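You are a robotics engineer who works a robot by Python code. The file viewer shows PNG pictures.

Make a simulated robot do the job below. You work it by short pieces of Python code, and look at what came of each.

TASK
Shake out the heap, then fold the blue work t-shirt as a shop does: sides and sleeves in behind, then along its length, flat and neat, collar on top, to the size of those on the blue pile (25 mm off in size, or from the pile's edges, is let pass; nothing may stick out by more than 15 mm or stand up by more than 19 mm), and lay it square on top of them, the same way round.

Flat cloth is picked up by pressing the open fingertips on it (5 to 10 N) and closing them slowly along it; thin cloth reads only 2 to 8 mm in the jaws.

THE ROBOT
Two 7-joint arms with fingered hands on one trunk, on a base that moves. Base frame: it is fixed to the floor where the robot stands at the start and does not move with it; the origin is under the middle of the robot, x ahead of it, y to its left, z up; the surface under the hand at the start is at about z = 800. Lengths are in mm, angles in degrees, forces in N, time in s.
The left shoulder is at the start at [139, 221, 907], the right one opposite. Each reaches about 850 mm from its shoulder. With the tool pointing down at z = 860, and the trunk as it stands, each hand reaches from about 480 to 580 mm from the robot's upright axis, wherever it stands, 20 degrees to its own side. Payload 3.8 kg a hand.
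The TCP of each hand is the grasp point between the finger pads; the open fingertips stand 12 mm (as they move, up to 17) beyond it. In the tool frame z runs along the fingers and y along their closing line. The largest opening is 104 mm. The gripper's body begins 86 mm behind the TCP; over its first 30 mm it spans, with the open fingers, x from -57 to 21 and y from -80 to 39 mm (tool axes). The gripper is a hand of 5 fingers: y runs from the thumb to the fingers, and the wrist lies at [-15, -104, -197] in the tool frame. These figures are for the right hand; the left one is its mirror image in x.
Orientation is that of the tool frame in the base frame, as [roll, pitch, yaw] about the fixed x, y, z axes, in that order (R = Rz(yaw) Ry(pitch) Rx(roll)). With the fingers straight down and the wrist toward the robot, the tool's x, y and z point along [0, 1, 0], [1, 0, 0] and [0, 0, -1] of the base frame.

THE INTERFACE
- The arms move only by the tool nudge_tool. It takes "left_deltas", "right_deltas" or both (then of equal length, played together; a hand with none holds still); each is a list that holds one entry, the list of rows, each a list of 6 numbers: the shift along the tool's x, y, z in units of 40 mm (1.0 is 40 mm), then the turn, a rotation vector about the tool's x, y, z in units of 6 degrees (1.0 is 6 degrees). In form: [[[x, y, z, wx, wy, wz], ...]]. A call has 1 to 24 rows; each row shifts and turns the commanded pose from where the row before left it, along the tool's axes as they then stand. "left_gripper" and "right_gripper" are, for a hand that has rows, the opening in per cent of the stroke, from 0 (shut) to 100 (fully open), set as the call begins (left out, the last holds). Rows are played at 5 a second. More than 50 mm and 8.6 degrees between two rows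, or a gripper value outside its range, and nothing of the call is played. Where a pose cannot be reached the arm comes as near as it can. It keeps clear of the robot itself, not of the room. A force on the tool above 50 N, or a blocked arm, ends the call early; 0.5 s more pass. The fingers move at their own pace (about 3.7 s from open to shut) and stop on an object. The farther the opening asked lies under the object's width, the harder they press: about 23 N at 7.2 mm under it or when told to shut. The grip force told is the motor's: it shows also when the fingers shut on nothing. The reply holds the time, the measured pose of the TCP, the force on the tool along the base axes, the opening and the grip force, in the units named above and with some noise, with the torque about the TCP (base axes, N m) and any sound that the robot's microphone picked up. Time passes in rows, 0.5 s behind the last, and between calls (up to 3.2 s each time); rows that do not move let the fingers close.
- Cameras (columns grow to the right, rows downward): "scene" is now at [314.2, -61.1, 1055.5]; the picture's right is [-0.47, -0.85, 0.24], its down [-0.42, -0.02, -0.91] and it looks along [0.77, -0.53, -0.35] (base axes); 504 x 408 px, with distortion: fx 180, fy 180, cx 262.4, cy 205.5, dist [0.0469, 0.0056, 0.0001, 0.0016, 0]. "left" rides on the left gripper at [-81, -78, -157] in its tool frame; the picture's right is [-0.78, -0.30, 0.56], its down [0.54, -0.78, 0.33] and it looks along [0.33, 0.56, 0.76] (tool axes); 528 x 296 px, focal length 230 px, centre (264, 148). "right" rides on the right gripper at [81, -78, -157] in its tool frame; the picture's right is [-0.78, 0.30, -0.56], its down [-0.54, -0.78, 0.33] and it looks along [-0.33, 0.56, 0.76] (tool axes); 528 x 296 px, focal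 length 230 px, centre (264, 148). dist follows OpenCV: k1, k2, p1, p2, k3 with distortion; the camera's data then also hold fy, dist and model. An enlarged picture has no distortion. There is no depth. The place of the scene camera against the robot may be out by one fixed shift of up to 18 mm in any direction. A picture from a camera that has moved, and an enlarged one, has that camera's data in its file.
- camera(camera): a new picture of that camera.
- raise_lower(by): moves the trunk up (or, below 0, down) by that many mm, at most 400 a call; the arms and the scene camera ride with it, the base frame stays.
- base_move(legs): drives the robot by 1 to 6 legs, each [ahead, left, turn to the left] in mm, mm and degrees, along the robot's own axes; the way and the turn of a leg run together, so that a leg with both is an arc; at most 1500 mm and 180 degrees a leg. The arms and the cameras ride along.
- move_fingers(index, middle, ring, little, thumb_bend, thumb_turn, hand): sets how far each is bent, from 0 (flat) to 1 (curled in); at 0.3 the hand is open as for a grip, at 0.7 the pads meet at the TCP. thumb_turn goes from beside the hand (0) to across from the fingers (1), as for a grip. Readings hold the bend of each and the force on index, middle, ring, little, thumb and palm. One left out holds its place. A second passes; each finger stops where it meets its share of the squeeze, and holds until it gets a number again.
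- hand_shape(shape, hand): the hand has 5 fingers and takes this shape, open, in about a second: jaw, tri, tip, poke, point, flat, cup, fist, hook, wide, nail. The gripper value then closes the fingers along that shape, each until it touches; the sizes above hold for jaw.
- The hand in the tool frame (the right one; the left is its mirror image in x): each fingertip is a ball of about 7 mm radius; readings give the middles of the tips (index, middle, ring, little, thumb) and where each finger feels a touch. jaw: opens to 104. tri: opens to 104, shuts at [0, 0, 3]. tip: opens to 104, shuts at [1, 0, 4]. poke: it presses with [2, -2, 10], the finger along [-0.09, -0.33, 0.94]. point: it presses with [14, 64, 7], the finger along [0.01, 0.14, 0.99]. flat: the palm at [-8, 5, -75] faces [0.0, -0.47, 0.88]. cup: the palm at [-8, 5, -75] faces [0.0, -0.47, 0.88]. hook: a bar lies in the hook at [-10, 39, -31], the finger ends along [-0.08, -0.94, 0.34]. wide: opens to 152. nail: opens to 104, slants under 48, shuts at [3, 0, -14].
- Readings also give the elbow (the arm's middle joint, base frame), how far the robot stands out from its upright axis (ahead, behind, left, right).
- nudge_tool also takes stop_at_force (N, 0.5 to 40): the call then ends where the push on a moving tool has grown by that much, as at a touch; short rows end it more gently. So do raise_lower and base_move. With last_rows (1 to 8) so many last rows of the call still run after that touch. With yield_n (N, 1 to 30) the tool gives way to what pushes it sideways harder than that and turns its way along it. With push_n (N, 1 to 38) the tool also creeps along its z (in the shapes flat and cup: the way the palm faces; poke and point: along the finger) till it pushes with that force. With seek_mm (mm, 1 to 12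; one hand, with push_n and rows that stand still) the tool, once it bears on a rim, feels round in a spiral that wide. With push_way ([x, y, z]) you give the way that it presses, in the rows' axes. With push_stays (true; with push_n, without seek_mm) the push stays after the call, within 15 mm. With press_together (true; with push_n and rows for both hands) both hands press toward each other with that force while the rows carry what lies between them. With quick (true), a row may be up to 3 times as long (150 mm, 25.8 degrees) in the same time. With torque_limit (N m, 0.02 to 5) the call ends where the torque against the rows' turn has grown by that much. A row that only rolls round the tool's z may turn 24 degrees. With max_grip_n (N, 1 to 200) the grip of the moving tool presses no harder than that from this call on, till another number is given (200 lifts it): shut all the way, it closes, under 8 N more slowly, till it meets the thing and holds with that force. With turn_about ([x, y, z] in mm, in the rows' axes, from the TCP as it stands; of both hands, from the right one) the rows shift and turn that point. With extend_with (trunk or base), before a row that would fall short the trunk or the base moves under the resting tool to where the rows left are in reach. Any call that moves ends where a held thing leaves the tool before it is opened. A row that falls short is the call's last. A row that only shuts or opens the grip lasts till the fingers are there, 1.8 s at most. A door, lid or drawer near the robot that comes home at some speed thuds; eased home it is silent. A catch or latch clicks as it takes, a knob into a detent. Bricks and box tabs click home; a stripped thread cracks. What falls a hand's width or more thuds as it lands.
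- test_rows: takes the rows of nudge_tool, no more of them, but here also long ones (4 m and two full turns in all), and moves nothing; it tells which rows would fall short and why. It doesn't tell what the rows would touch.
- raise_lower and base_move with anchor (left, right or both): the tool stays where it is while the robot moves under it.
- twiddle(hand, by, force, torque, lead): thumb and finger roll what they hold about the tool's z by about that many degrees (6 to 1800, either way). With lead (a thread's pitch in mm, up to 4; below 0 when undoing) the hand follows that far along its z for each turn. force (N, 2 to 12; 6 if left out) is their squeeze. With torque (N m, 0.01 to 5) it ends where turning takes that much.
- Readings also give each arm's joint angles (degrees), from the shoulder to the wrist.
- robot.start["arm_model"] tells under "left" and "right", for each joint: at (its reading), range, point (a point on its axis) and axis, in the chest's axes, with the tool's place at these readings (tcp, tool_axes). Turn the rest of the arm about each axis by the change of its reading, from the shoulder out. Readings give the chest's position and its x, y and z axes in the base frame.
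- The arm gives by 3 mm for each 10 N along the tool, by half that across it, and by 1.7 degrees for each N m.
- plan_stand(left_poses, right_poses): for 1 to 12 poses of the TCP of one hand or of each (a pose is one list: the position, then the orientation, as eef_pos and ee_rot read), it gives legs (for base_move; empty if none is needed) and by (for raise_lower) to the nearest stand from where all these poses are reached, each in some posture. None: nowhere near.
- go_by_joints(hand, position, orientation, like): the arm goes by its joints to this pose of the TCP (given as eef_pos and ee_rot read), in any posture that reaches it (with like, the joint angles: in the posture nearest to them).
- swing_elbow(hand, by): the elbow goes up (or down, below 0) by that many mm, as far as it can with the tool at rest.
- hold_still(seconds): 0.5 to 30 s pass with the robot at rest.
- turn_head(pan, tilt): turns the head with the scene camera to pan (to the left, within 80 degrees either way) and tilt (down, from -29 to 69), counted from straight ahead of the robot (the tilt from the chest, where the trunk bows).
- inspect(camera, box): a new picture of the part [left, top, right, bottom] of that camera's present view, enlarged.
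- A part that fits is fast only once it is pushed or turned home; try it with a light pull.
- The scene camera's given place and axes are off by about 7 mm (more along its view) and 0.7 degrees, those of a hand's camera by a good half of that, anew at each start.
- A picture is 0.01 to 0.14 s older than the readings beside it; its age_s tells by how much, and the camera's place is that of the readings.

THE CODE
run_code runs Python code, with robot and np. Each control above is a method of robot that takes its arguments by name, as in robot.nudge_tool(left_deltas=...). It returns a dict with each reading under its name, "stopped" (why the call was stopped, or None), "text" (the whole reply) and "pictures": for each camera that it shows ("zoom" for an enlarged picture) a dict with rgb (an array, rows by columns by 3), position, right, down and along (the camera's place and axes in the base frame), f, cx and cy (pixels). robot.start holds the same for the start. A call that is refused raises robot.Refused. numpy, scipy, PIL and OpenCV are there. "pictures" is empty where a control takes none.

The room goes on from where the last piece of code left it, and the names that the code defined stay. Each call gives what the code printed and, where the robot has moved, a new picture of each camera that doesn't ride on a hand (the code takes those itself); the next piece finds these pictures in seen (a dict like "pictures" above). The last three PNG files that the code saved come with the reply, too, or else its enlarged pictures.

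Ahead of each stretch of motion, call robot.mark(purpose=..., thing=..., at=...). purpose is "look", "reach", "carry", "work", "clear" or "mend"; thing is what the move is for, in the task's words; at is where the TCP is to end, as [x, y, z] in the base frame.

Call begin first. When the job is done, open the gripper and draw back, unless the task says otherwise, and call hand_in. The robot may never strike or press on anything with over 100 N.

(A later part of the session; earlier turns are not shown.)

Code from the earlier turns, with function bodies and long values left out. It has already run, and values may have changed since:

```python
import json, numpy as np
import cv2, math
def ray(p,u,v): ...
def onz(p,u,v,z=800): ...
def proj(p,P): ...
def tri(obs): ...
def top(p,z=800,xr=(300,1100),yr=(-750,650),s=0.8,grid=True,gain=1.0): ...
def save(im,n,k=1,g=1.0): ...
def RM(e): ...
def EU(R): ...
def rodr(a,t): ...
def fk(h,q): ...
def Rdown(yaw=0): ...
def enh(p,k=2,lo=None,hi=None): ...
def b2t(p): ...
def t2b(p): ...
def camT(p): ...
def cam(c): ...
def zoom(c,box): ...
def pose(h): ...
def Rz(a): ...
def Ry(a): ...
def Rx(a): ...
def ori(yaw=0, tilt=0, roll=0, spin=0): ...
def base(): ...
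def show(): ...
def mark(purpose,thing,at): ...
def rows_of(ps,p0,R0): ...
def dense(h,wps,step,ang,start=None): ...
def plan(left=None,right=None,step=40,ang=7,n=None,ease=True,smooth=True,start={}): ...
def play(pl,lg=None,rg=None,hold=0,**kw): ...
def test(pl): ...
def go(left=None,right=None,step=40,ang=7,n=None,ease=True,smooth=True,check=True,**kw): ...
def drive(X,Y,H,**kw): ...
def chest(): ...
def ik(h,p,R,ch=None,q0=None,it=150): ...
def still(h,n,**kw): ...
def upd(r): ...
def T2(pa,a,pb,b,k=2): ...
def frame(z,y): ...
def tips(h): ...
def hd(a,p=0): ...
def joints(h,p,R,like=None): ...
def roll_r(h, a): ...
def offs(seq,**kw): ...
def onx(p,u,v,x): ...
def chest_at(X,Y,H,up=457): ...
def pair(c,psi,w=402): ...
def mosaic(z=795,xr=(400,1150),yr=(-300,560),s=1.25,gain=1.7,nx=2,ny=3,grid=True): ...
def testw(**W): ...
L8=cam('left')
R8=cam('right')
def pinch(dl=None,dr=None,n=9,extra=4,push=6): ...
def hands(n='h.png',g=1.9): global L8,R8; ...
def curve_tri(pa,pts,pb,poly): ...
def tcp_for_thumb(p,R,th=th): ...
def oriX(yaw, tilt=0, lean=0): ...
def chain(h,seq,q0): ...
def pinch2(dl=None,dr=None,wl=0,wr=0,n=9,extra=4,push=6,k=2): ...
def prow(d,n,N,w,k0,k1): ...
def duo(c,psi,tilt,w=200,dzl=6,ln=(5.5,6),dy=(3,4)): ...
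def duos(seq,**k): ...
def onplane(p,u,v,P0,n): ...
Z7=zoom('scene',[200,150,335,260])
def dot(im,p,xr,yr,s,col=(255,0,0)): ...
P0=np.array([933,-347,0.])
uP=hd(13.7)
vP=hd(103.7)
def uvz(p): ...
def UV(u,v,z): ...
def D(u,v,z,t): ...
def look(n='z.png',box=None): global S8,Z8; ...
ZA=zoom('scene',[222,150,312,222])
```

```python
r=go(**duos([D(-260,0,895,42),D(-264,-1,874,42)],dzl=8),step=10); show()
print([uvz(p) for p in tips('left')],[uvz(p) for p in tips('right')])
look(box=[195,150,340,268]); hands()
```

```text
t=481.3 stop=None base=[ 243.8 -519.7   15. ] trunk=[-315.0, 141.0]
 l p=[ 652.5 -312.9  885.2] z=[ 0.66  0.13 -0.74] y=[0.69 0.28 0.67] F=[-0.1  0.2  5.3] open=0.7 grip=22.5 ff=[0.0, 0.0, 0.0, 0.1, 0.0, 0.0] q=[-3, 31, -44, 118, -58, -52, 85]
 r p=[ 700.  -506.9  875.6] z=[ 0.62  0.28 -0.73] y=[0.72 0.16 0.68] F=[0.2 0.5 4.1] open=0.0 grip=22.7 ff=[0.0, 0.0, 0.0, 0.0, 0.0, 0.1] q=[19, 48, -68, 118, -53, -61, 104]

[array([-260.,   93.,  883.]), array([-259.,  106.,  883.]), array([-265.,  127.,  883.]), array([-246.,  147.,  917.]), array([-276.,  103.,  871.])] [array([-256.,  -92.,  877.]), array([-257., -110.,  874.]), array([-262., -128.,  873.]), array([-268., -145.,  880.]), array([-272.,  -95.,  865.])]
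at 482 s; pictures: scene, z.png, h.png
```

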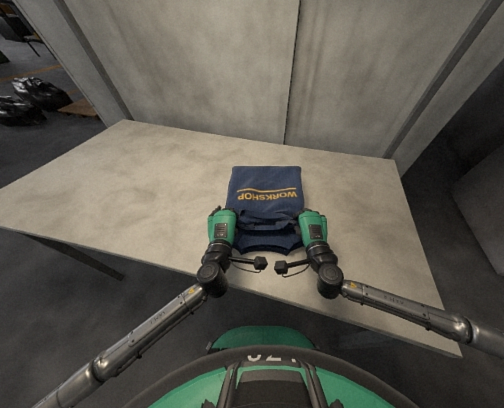

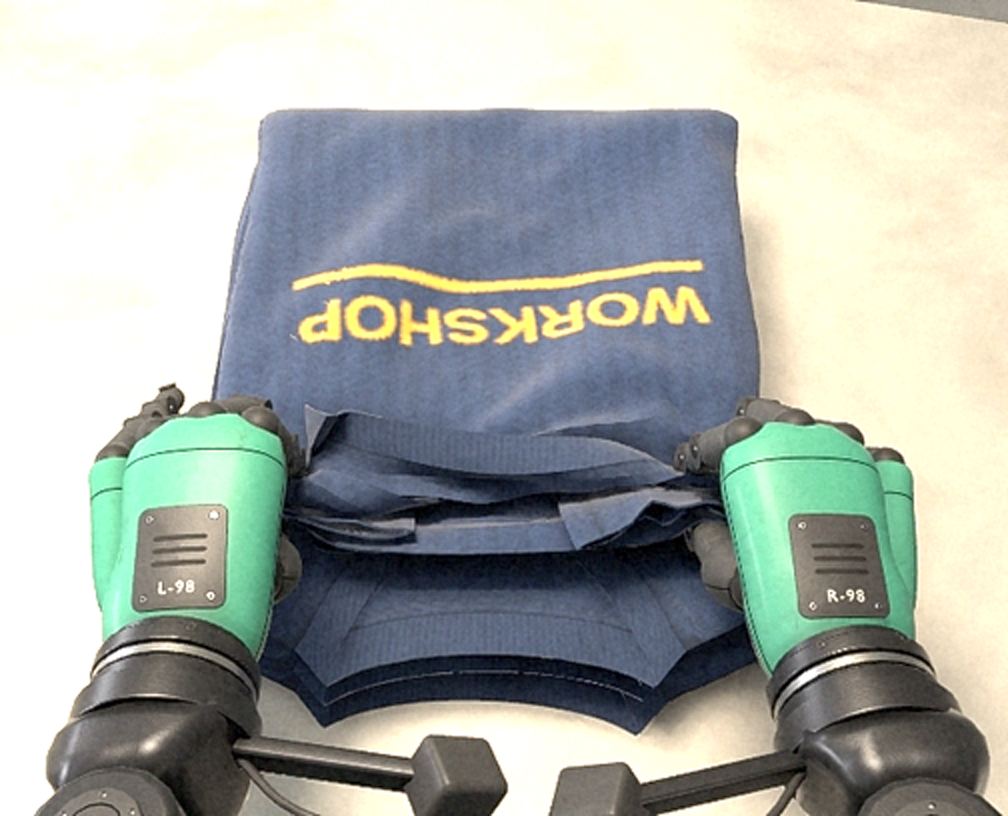

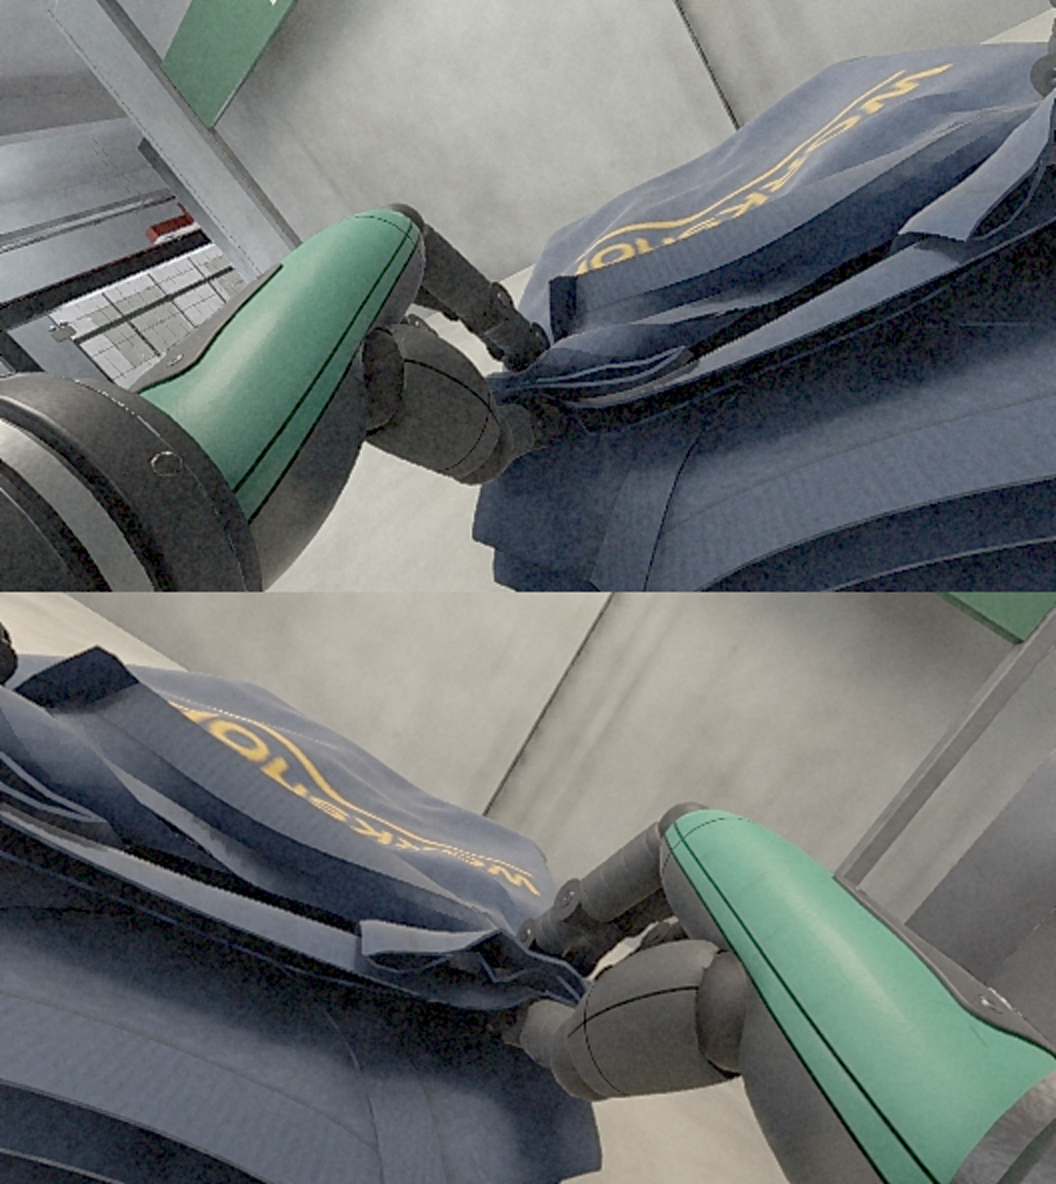

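```python
A=[D(-276,-1,880,23)]
B=[D(-305,-1,878,12),D(-350,-1,876,9),D(-378,-1,884,12),D(-395,-1,925,22)]
print(testw(**duos(A+B,dzl=7)))
mark('clear','folded t-shirt on the blue pile',UV(-395,-101,925))
go(**duos(A,dzl=7),n=6,ease=False,lg=29,rg=29); show()
print([uvz(p) for p in tips('left')],[uvz(p) for p in tips('right')])
look(box=[195,150,340,268]); hands()
```

```text
left hand would fall short: row 5 (row 5: joint 4 at its end (1 is at the shoulder); short by 26.0 mm and 6.0 degrees; the last pose is in reach with the trunk moved by 50.0 mm; with extend_with the robot looks for a place from which the rows are in reach) right hand would fall short: row 5 (row 5: joint 4 at its end (1 is at the shoulder); short by 30.0 mm and 7.0 degrees; the last pose is in reach with the trunk moved by 50.0 mm; with extend_with the robot looks for a place from which the rows are in reach)
t=484.1 stop=None base=[ 243.8 -519.7   15. ] trunk=[-315.0, 141.0]
 l p=[ 642.1 -316.   884. ] z=[ 0.39  0.03 -0.92] y=[0.87 0.3  0.38] F=[-0.3 -0.2  0.1] open=23.1 grip=0.8 ff=[0.0, 0.0, 0.0, 0.0, 0.1, 0.0] q=[3, 33, -41, 125, -22, -63, 63]
 r p=[ 689.7 -510.6  877.3] z=[ 0.34  0.21 -0.91] y=[0.89 0.23 0.39] F=[-0.1  0.2 -0.1] open=19.4 grip=1.3 ff=[0.1, 0.0, 0.0, 0.0, 0.0, 0.0] q=[25, 52, -64, 126, -18, -62, 85]

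[array([-254.,   95.,  890.]), array([-257.,  112.,  888.]), array([-261.,  128.,  889.]), array([-264.,  144.,  898.]), array([-285.,   98.,  877.])] [array([-256.,  -94.,  881.]), array([-257., -112.,  879.]), array([-261., -129.,  880.]), array([-264., -144.,  890.]), array([-286., -101.,  869.])]
at 485 s; pictures: scene, z.png, h.png
```

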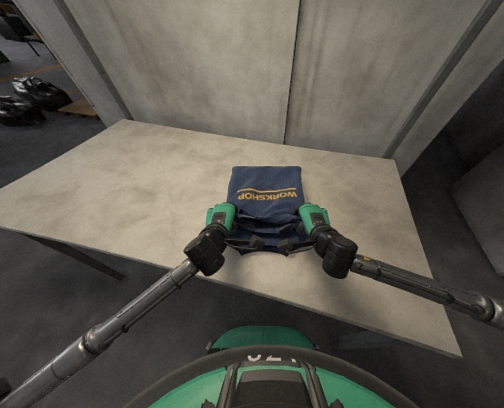

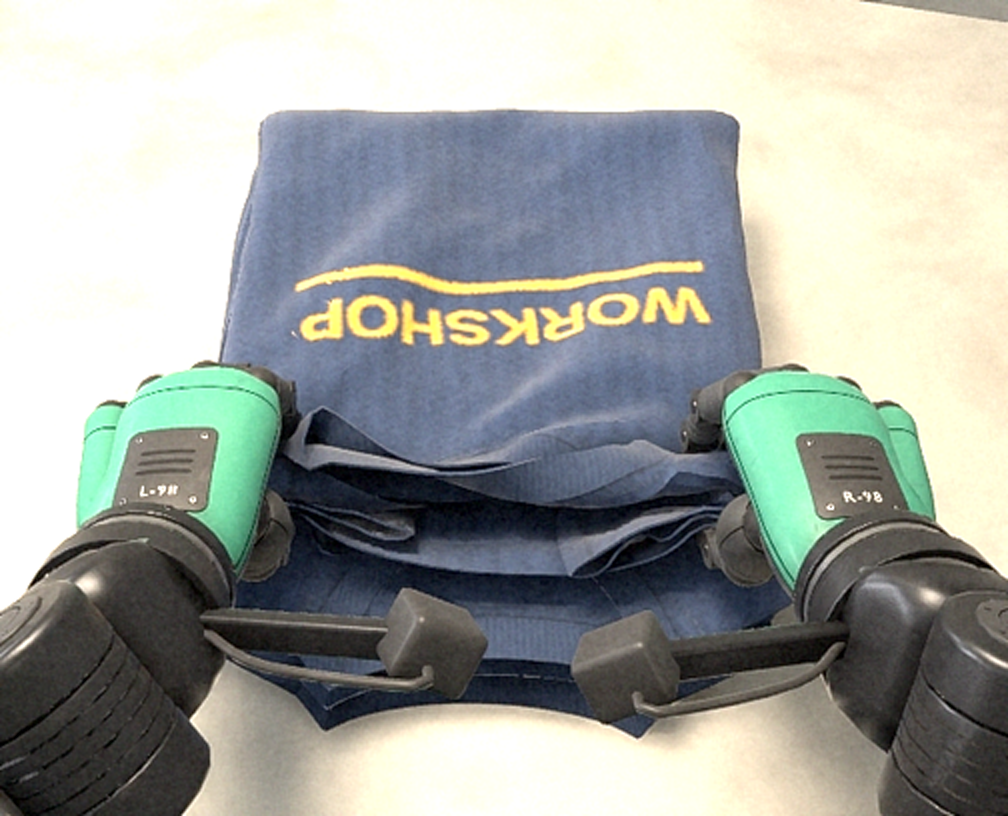

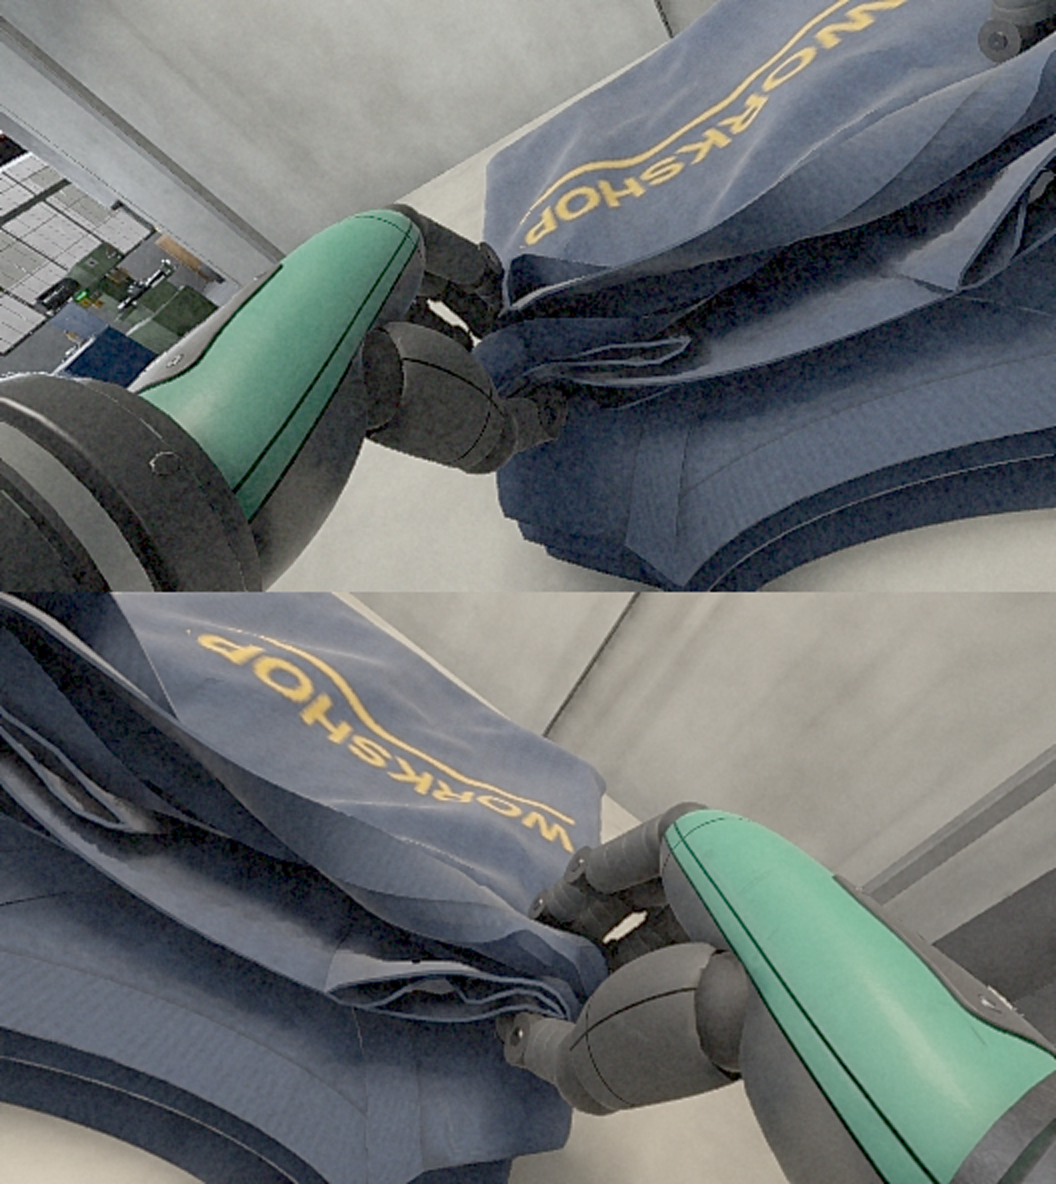

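```python
B=[D(-305,-1,878,12),D(-350,-1,876,8),D(-380,-1,884,6)]
go(**duos(B,dzl=7),step=12); show()
upd(robot.raise_lower(by=80)); show()
look(box=[195,160,340,278]); hands()
```

```text
t=487.3 stop=None base=[ 243.8 -519.7   15. ] trunk=[-315.0, 141.0]
 l p=[ 540.1 -340.7  890.7] z=[ 0.12 -0.07 -0.99] y=[0.95 0.3  0.1 ] F=[-0.5  0.  -0.1] open=28.9 grip=0.0 ff=[0.0, 0.1, 0.0, 0.1, 0.0, 0.0] q=[-3, 38, -40, 141, -8, -80, 58]
 r p=[ 587.7 -535.1  883.4] z=[ 0.08  0.14 -0.99] y=[0.95 0.29 0.11] F=[ 0.1  0.  -0.2] open=31.6 grip=0.0 ff=[0.0, 0.0, 0.0, 0.0, 0.0, 0.1] q=[23, 58, -66, 142, -1, -74, 80]

t=488.9 stop=None base=[ 243.8 -519.7   15. ] trunk=[-395.0, 61.0]
 l p=[ 539.  -341.2  969.4] z=[ 0.12 -0.07 -0.99] y=[0.95 0.3  0.09] F=[-0.5 -0.4  0.1] open=29.2 grip=0.1 ff=[0.0, 0.0, 0.1, 0.1, 0.0, 0.0] q=[-15, 24, -30, 139, -12, -77, 42]
 r p=[ 588.3 -536.   962.9] z=[ 0.08  0.13 -0.99] y=[0.95 0.3  0.11] F=[ 0.2  0.6 -0.3] open=31.6 grip=0.1 ff=[0.0, 0.0, 0.0, 0.1, 0.0, 0.0] q=[-2, 46, -41, 139, -3, -73, 61]
at 489 s; pictures: scene, z.png, h.png
```

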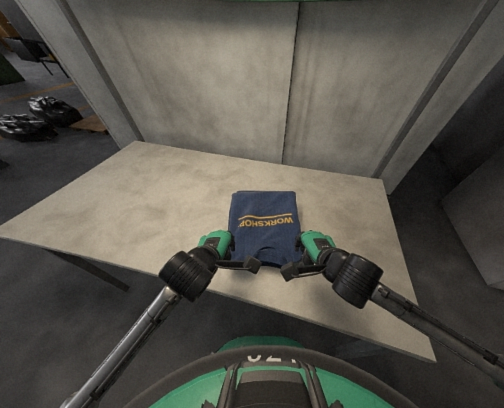

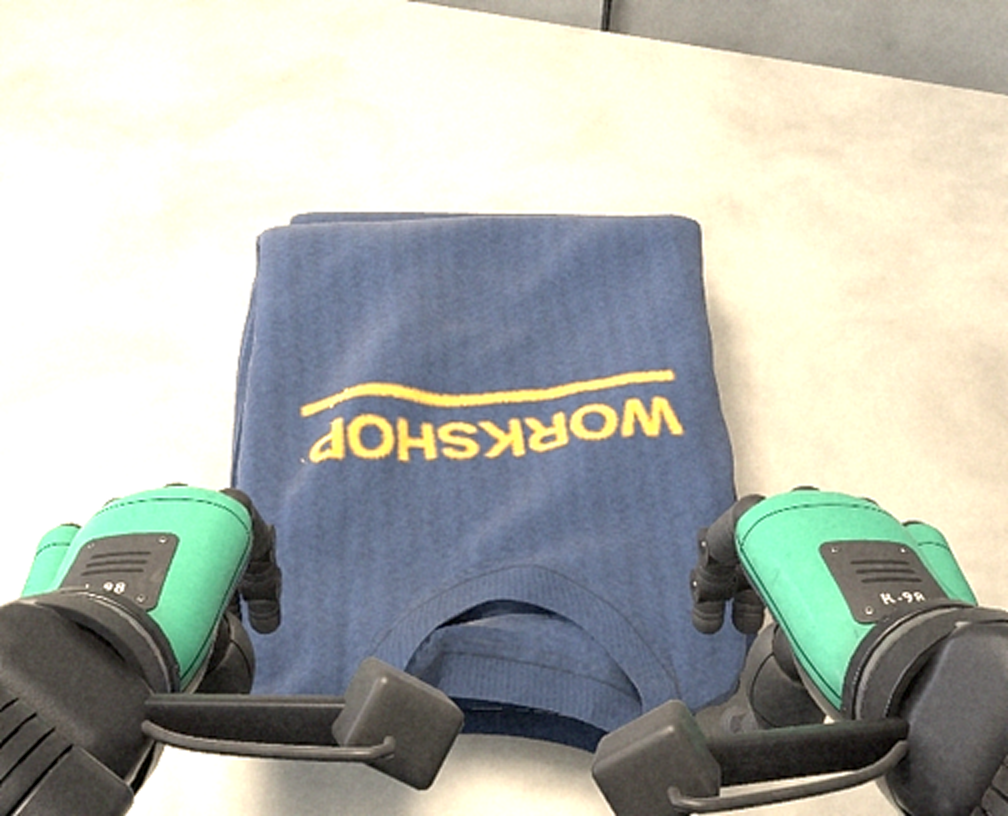

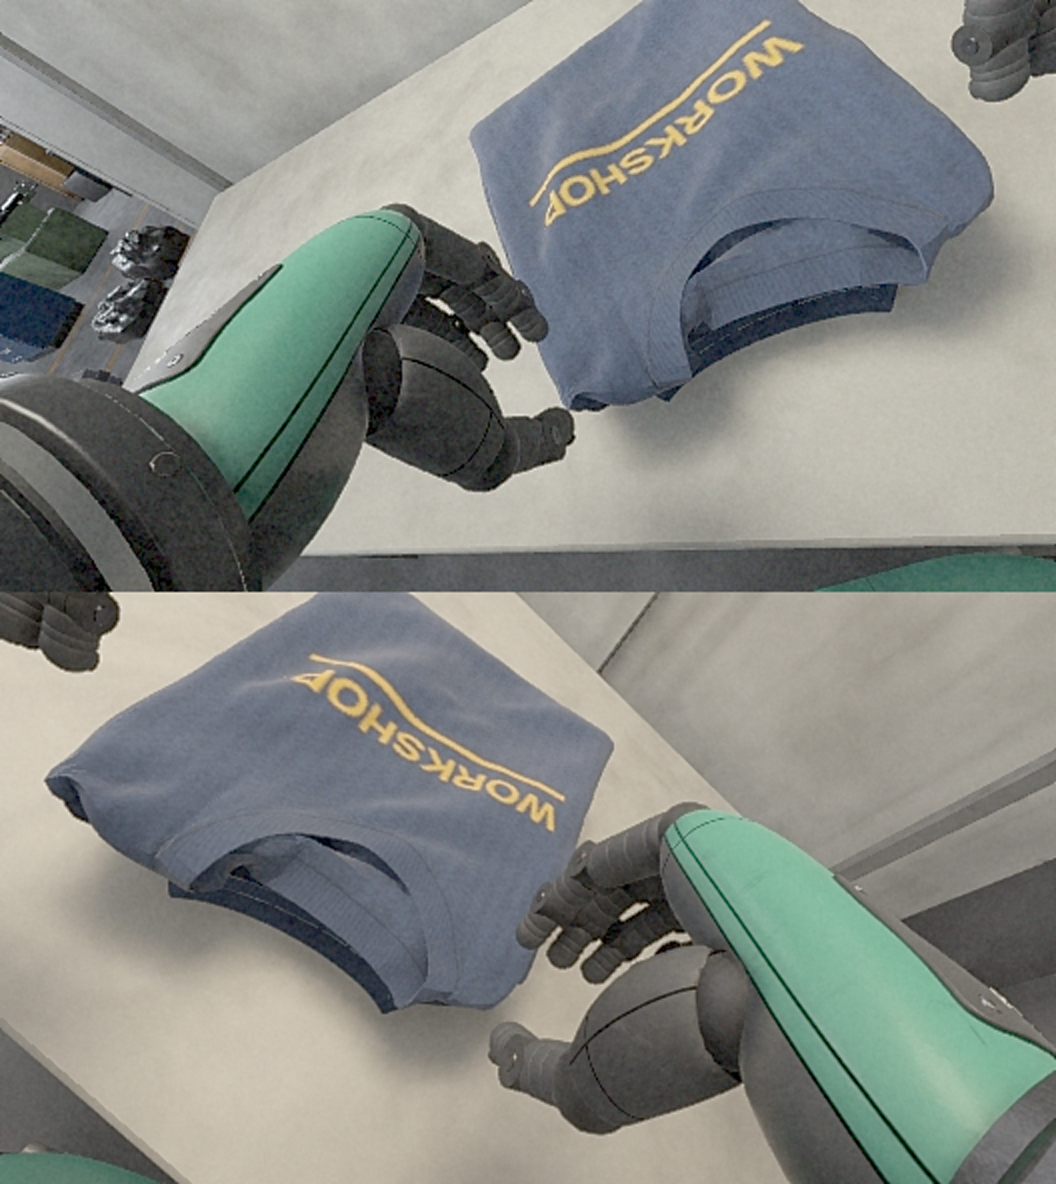

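```python
ZL=zoom('left',[225,0,510,215]); ZR=zoom('right',[10,0,320,225])
save(np.vstack([enh(ZL),enh(ZR)]),'h.png')
ZA=zoom('scene',[222,183,308,255]); save(enh(ZA),'z.png')
for n,uv in [('FL',(259,235)),('FM',(480,220)),('FR',(699,222)),('L2',(240,450)),('R2',(733,460)),('barL',(302,413)),('barM',(480,399)),('barR',(673,375)),('pileFL',(292,216)),('pileFM',(400,212))]:
    print(n,[uvz(onz(Z8,uv[0]/2,uv[1]/2,z)) for z in (848,868,880)])
print('barL',uvz(T2(Z8,(302,413),R8,(311,65))[0]),uvz(T2(Z8,(302,413),L8,(531,205))[0]),'barR',uvz(T2(Z8,(673,375),R8,(565,205))[0]),uvz(T2(Z8,(673,375),L8,(768,22))[0]))
```

```text
FL [array([-21., 151., 848.]), array([-41., 145., 868.]), array([-53., 142., 880.])]
FM [array([ -3.,   4., 848.]), array([-24.,   4., 868.]), array([-36.,   4., 880.])]
FR [array([  -2., -143.,  848.]), array([ -23., -138.,  868.]), array([ -35., -136.,  880.])]
L2 [array([-195.,  138.,  848.]), array([-209.,  133.,  868.]), array([-218.,  130.,  880.])]
R2 [array([-196., -144.,  848.]), array([-210., -139.,  868.]), array([-218., -136.,  880.])]
barL [array([-168.,  105.,  848.]), array([-183.,  102.,  868.]), array([-192.,  100.,  880.])]
barM [array([-155.,    1.,  848.]), array([-171.,    1.,  868.]), array([-180.,    1.,  880.])]
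barR [array([-134., -115.,  848.]), array([-150., -111.,  868.]), array([-160., -109.,  880.])]
pileFL [array([ -3., 131., 848.]), array([-23., 126., 868.]), array([-36., 124., 880.])]
pileFM [array([  3.,  58., 848.]), array([-18.,  56., 868.]), array([-30.,  55., 880.])]
barL [-195.  101.  881.] [-211.   97.  904.] barR [-174. -106.  897.] [-171. -102.  898.]
at 489 s; pictures: h.png, z.png
```

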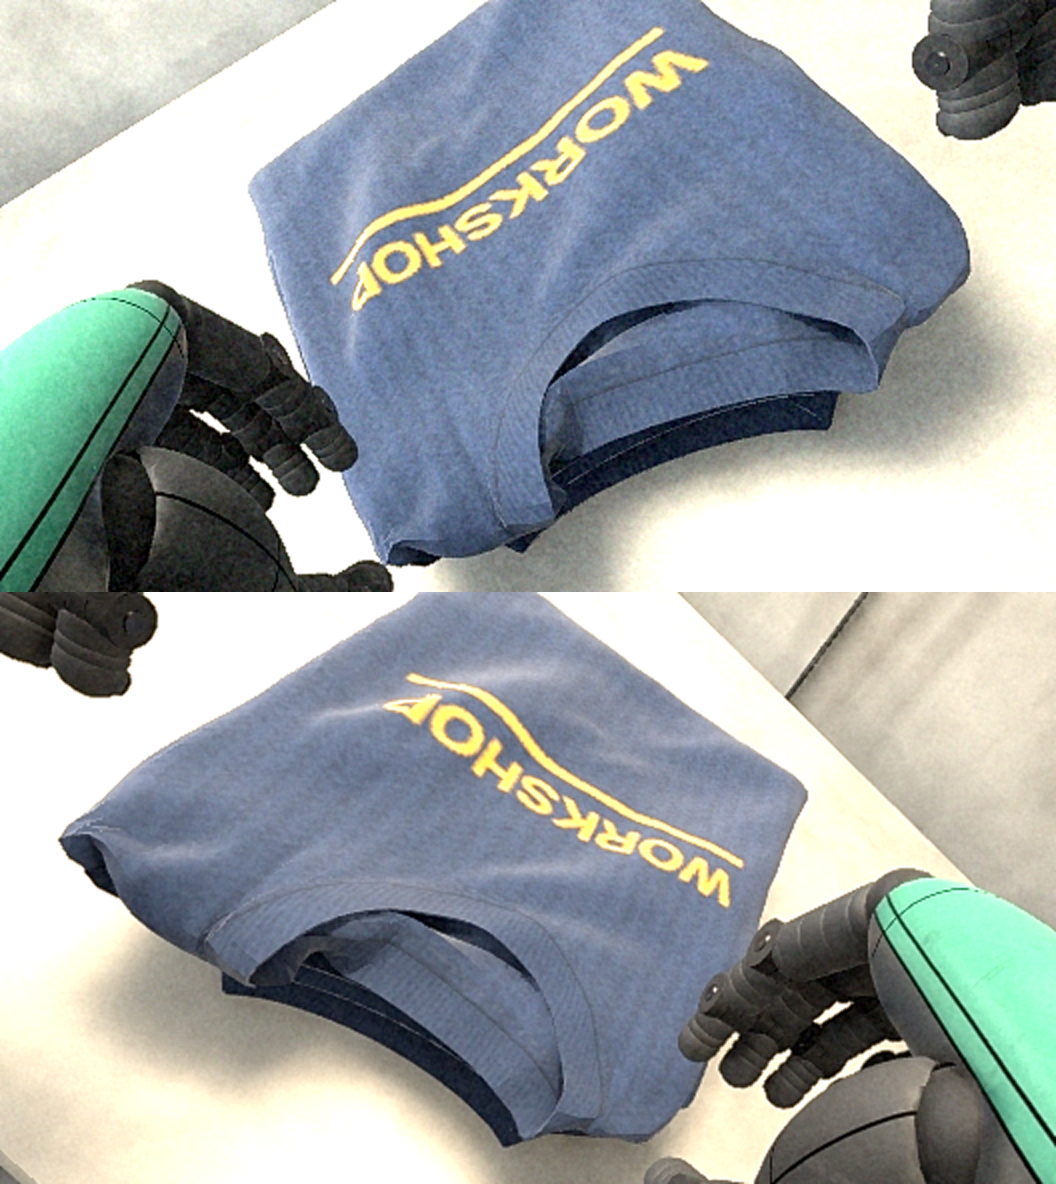

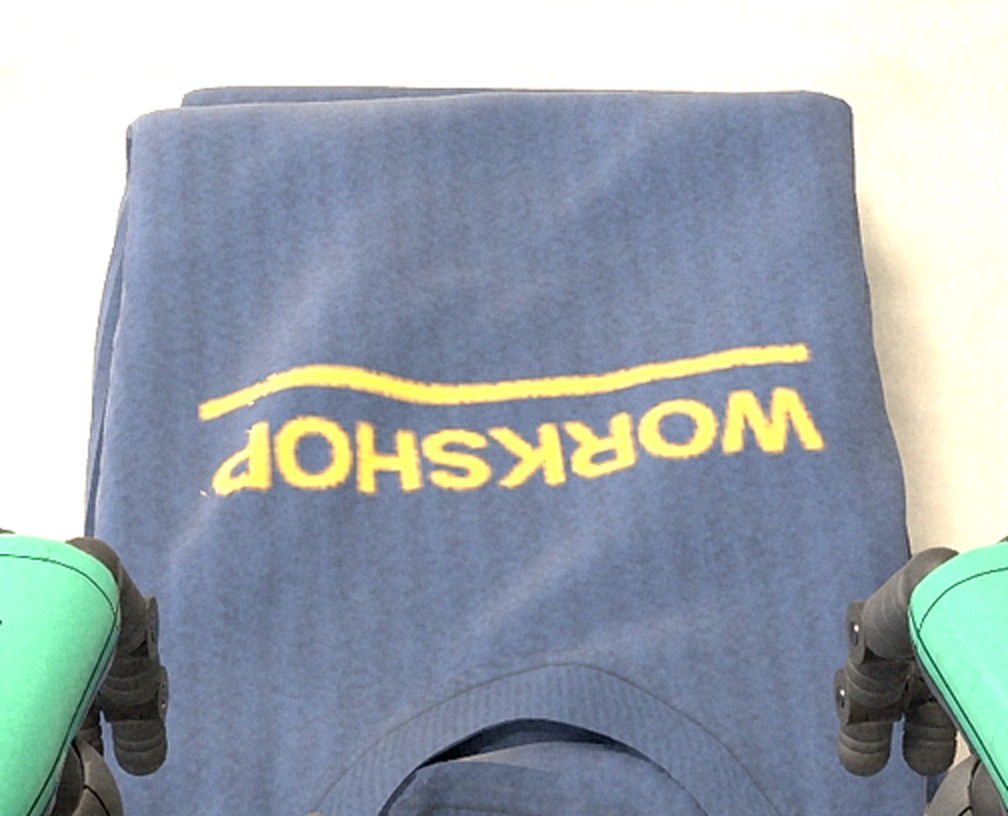

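```python
L9,R9,H9,ZL9,ZR9,ZA9=L8,R8,Z8,ZL,ZR,ZA
mark('mend','folded t-shirt on the blue pile',UV(-90,-92,872))
go(**duos([D(-125,0,990,12)],dzl=7,w=190),step=40)
upd(robot.raise_lower(by=-65)); show()
look(box=[195,150,340,280]); hands()
```

```text
t=492.9 stop=None base=[ 243.9 -519.6   15. ] trunk=[-330.0, 126.0]
 l p=[ 791.3 -284.5  935.2] z=[ 0.22 -0.03 -0.97] y=[0.93 0.3  0.21] F=[-0.6 -0.2  0.6] open=29.2 grip=0.0 ff=[0.0, 0.0, 0.1, 0.1, 0.0, 0.1] q=[25, 4, -21, 95, -4, -68, 27]
 r p=[ 834.1 -468.4  927. ] z=[ 0.17  0.17 -0.97] y=[0.94 0.28 0.21] F=[ 0.4  0.1 -0.4] open=31.6 grip=0.1 ff=[0.0, 0.0, 0.0, 0.0, 0.0, 0.0] q=[26, 16, -26, 97, 7, -64, 30]
at 493 s; pictures: scene, z.png, h.png
```

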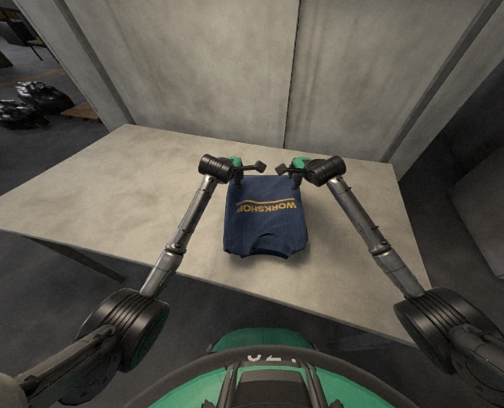

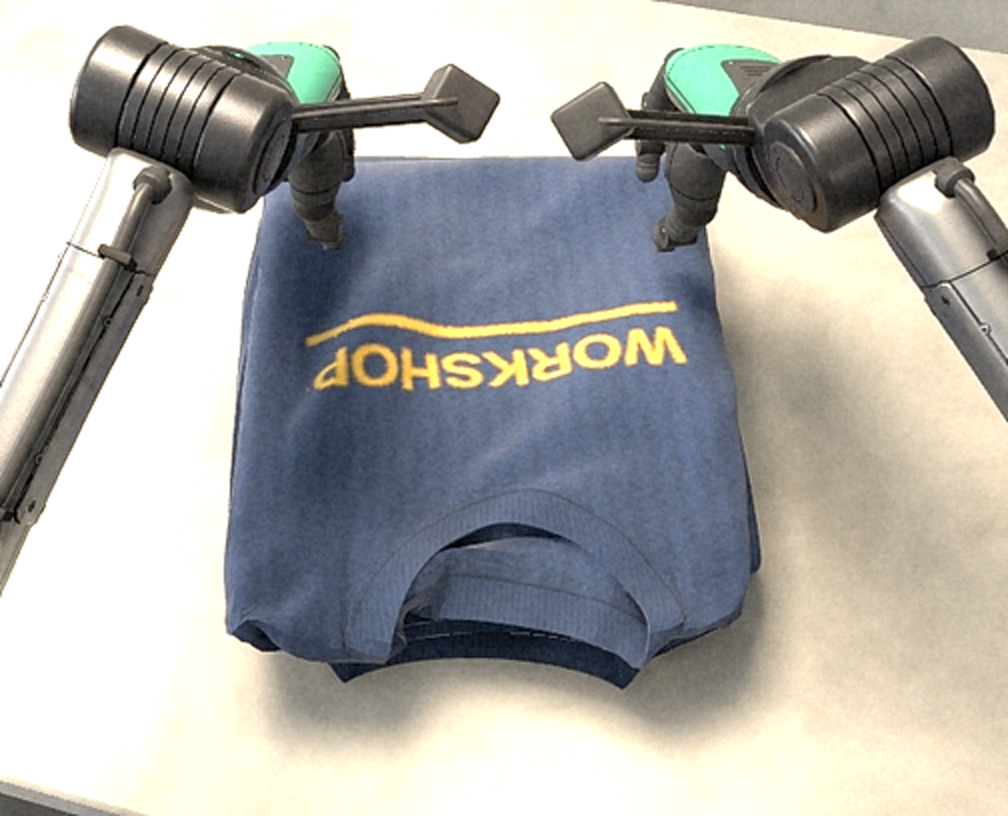

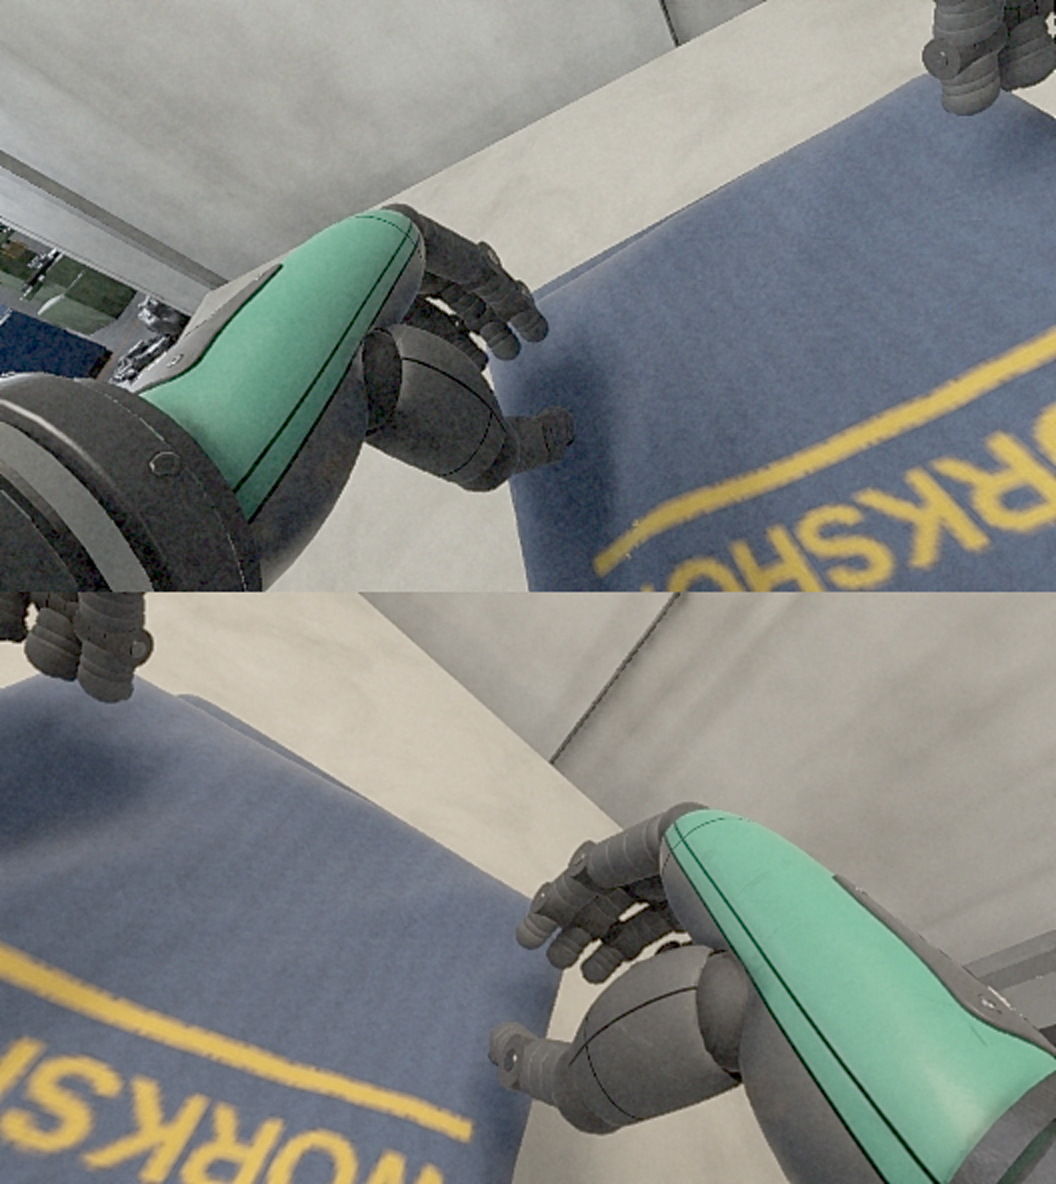

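```python
def U(*a): 
    P,e=T2(*a); return uvz(P),e
print('barL',U(Z8,(307,342),L8,(598,567)),U(L9,(531,205),L8,(598,567)),U(R9,(311,65),L8,(598,567)))
print('barR',U(Z8,(676,307),R8,(470,539)),U(R9,(565,205),R8,(470,539)))
print('sh L',U(Z8,(227,630),R9,(47,185)),'colL',U(Z8,(388,662),R9,(190,298)),'colR',U(Z8,(638,673),L9,(927,283)),U(Z8,(638,673),R9,(393,419)))
print('pile bottom collar', uvz(onz(Z8,345/2,681/2,792)),uvz(onz(Z8,625/2,688/2,792)),'before',uvz(onz(Z7,313/2,778/2,792)),uvz(onz(Z7,648/2,785/2,792)))
def sample(p,P):
    uv=proj(p,P).astype(np.float32);g=p['rgb'].astype(np.float32);g=g[...,0]+g[...,1]-0.5*g[...,2]
    h,w=g.shape;ok=(uv[...,0]>=0)&(uv[...,0]<w-1)&(uv[...,1]>=0)&(uv[...,1]<h-1)
    return cv2.remap(g,uv[...,0],uv[...,1],cv2.INTER_LINEAR),ok.all()
def height(pa,pb,u,v,r=14,zs=np.arange(840,915,1.5),slack=3):
    du,dv=np.meshgrid(np.arange(-r,r+.1,1.),np.arange(-r,r+.1,1.),indexing='ij');best=(-2,0)
    for z in zs:
        P=P0+(u+du)[...,None]*uP+(v+dv)[...,None]*vP+[0,0,z]
        a,oa=sample(pa,P)
        if not oa: continue
        a=a-a.mean();a/=np.linalg.norm(a)+1e-6
        for s in range(-slack,slack+1,1):
            b,ob=sample(pb,P+vP*s)
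            if not ob: continue
            b=b-b.mean();c=float((a*b).sum()/(np.linalg.norm(b)+1e-6))
            if c>best[0]:best=(c,z)
    return best
for nm,pa,pb,vs in(('R',ZR9,R8,range(-95,1,19)),('L',ZL9,L8,range(-20,96,19)),('HR',Z8,R8,range(-95,1,19)),('HL',Z8,L8,range(-20,96,19))):
    print(nm,[(v,)+tuple(np.round(height(pa,pb,-178-0.1*v,v),2)) for v in vs])
```

```text
barL (array([-183.,  104.,  873.]), 4.2) (array([-182.,  106.,  880.]), 0.2) (array([-179.,  111.,  867.]), 0.6)
barR (array([-180., -103.,  901.]), 1.3) (array([-179., -105.,  900.]), 1.8)
sh L (array([-372.,  113.,  887.]), 3.1) colL (array([-382.,   40.,  882.]), 2.9) colR (array([-363.,  -77.,  848.]), 3.4) (array([-434.,  -57.,  998.]), 1.0)
pile bottom collar [-350.   70.  792.] [-351.  -77.  792.] before [-349.   70.  792.] [-348.  -76.  792.]
R [(-95, np.float64(0.92), np.float64(897.0)), (-76, np.float64(0.8), np.float64(894.0)), (-57, np.float64(0.85), np.float64(889.5)), (-38, np.float64(0.86), np.float64(883.5)), (-19, np.float64(0.98), np.float64(882.0)), (0, np.float64(0.98), np.float64(882.0))]
L [(-20, np.float64(0.97), np.float64(877.5)), (-1, np.float64(0.96), np.float64(876.0)), (18, np.float64(0.97), np.float64(876.0)), (37, np.float64(0.71), np.float64(877.5)), (56, np.float64(0.71), np.float64(889.5)), (75, np.int64(-2), np.int64(0)), (94, np.int64(-2), np.int64(0))]
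HR [(-95, np.float64(0.99), np.float64(904.5)), (-76, np.float64(0.94), np.float64(903.0)), (-57, np.float64(0.96), np.float64(898.5)), (-38, np.float64(0.96), np.float64(892.5)), (-19, np.float64(1.0), np.float64(891.0)), (0, np.float64(0.99), np.float64(891.0))]
HL [(-20, np.float64(0.97), np.float64(861.0)), (-1, np.float64(0.94), np.float64(861.0)), (18, np.float64(0.82), np.float64(861.0)), (37, np.float64(0.49), np.float64(867.0)), (56, np.float64(0.7), np.float64(877.5)), (75, np.int64(-2), np.int64(0)), (94, np.int64(-2), np.int64(0))]
at 493 s; pictures: none, as the robot has not moved
```

```python
(_,RLs),(_,RRs)=duo([0,0,0],13.7,6)
go(left=[(UV(-100,94,912),RLs),(UV(-94,94,886),RLs)],right=[(UV(-84,-92,905),RRs),(UV(-76,-92,879),RRs)],step=12)
still(['left','right'],5,push_n=3); show()
print([uvz(p) for p in tips('left')],[uvz(p) for p in tips('right')])
look('z0.png',box=[195,150,340,280])
pl_,_=pose('left');pr_,_=pose('right')
go(left=[(pl_+uP*18-vP*1.5,RLs)],right=[(pr_+uP*12-vP*1.5,RRs)],n=5,ease=False,push_n=3); show()
look(box=[195,150,340,280]); hands()
```

```text
t=496.5 stop=None base=[ 243.8 -519.7   15. ] trunk=[-330.0, 126.0]
 l p=[ 818.4 -278.5  884.9] z=[ 0.12 -0.06 -0.99] y=[0.95 0.3  0.1 ] F=[-1.1 -0.9  2.2] open=31.3 grip=0.1 ff=[0.1, 0.0, 0.1, 0.0, 0.0, 0.1] q=[36, 12, -34, 78, 8, -63, 37]
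 r p=[ 880.5 -454.8  877.5] z=[ 0.08  0.13 -0.99] y=[0.95 0.29 0.11] F=[-0.6 -0.   1.8] open=30.9 grip=0.1 ff=[0.0, 0.0, 0.0, 0.0, 0.0, 0.1] q=[36, 13, -31, 74, 13, -57, 29]

[array([-73.,  89., 884.]), array([-73., 106., 882.]), array([-74., 122., 885.]), array([-74., 138., 895.]), array([-118.,   92.,  881.])] [array([-55., -85., 876.]), array([ -54., -102.,  875.]), array([ -53., -120.,  877.]), array([ -51., -134.,  888.]), array([-99., -93., 872.])]
t=498.8 stop=None base=[ 243.8 -519.7   15. ] trunk=[-330.0, 126.0]
 l p=[ 836.3 -275.4  885.4] z=[ 0.12 -0.06 -0.99] y=[0.95 0.3  0.1 ] F=[-2.3 -0.8  1.7] open=30.6 grip=0.0 ff=[0.0, 0.0, 0.0, 0.0, 0.1, 0.0] q=[40, 10, -34, 72, 8, -61, 36]
 r p=[ 892.7 -452.4  876. ] z=[ 0.07  0.13 -0.99] y=[0.95 0.29 0.11] F=[-1.   0.3  1. ] open=31.6 grip=0.1 ff=[0.1, 0.0, 0.0, 0.0, 0.0, 0.0] q=[39, 12, -31, 70, 14, -56, 27]
at 500 s; pictures: scene, z0.png, z.png, h.png
```

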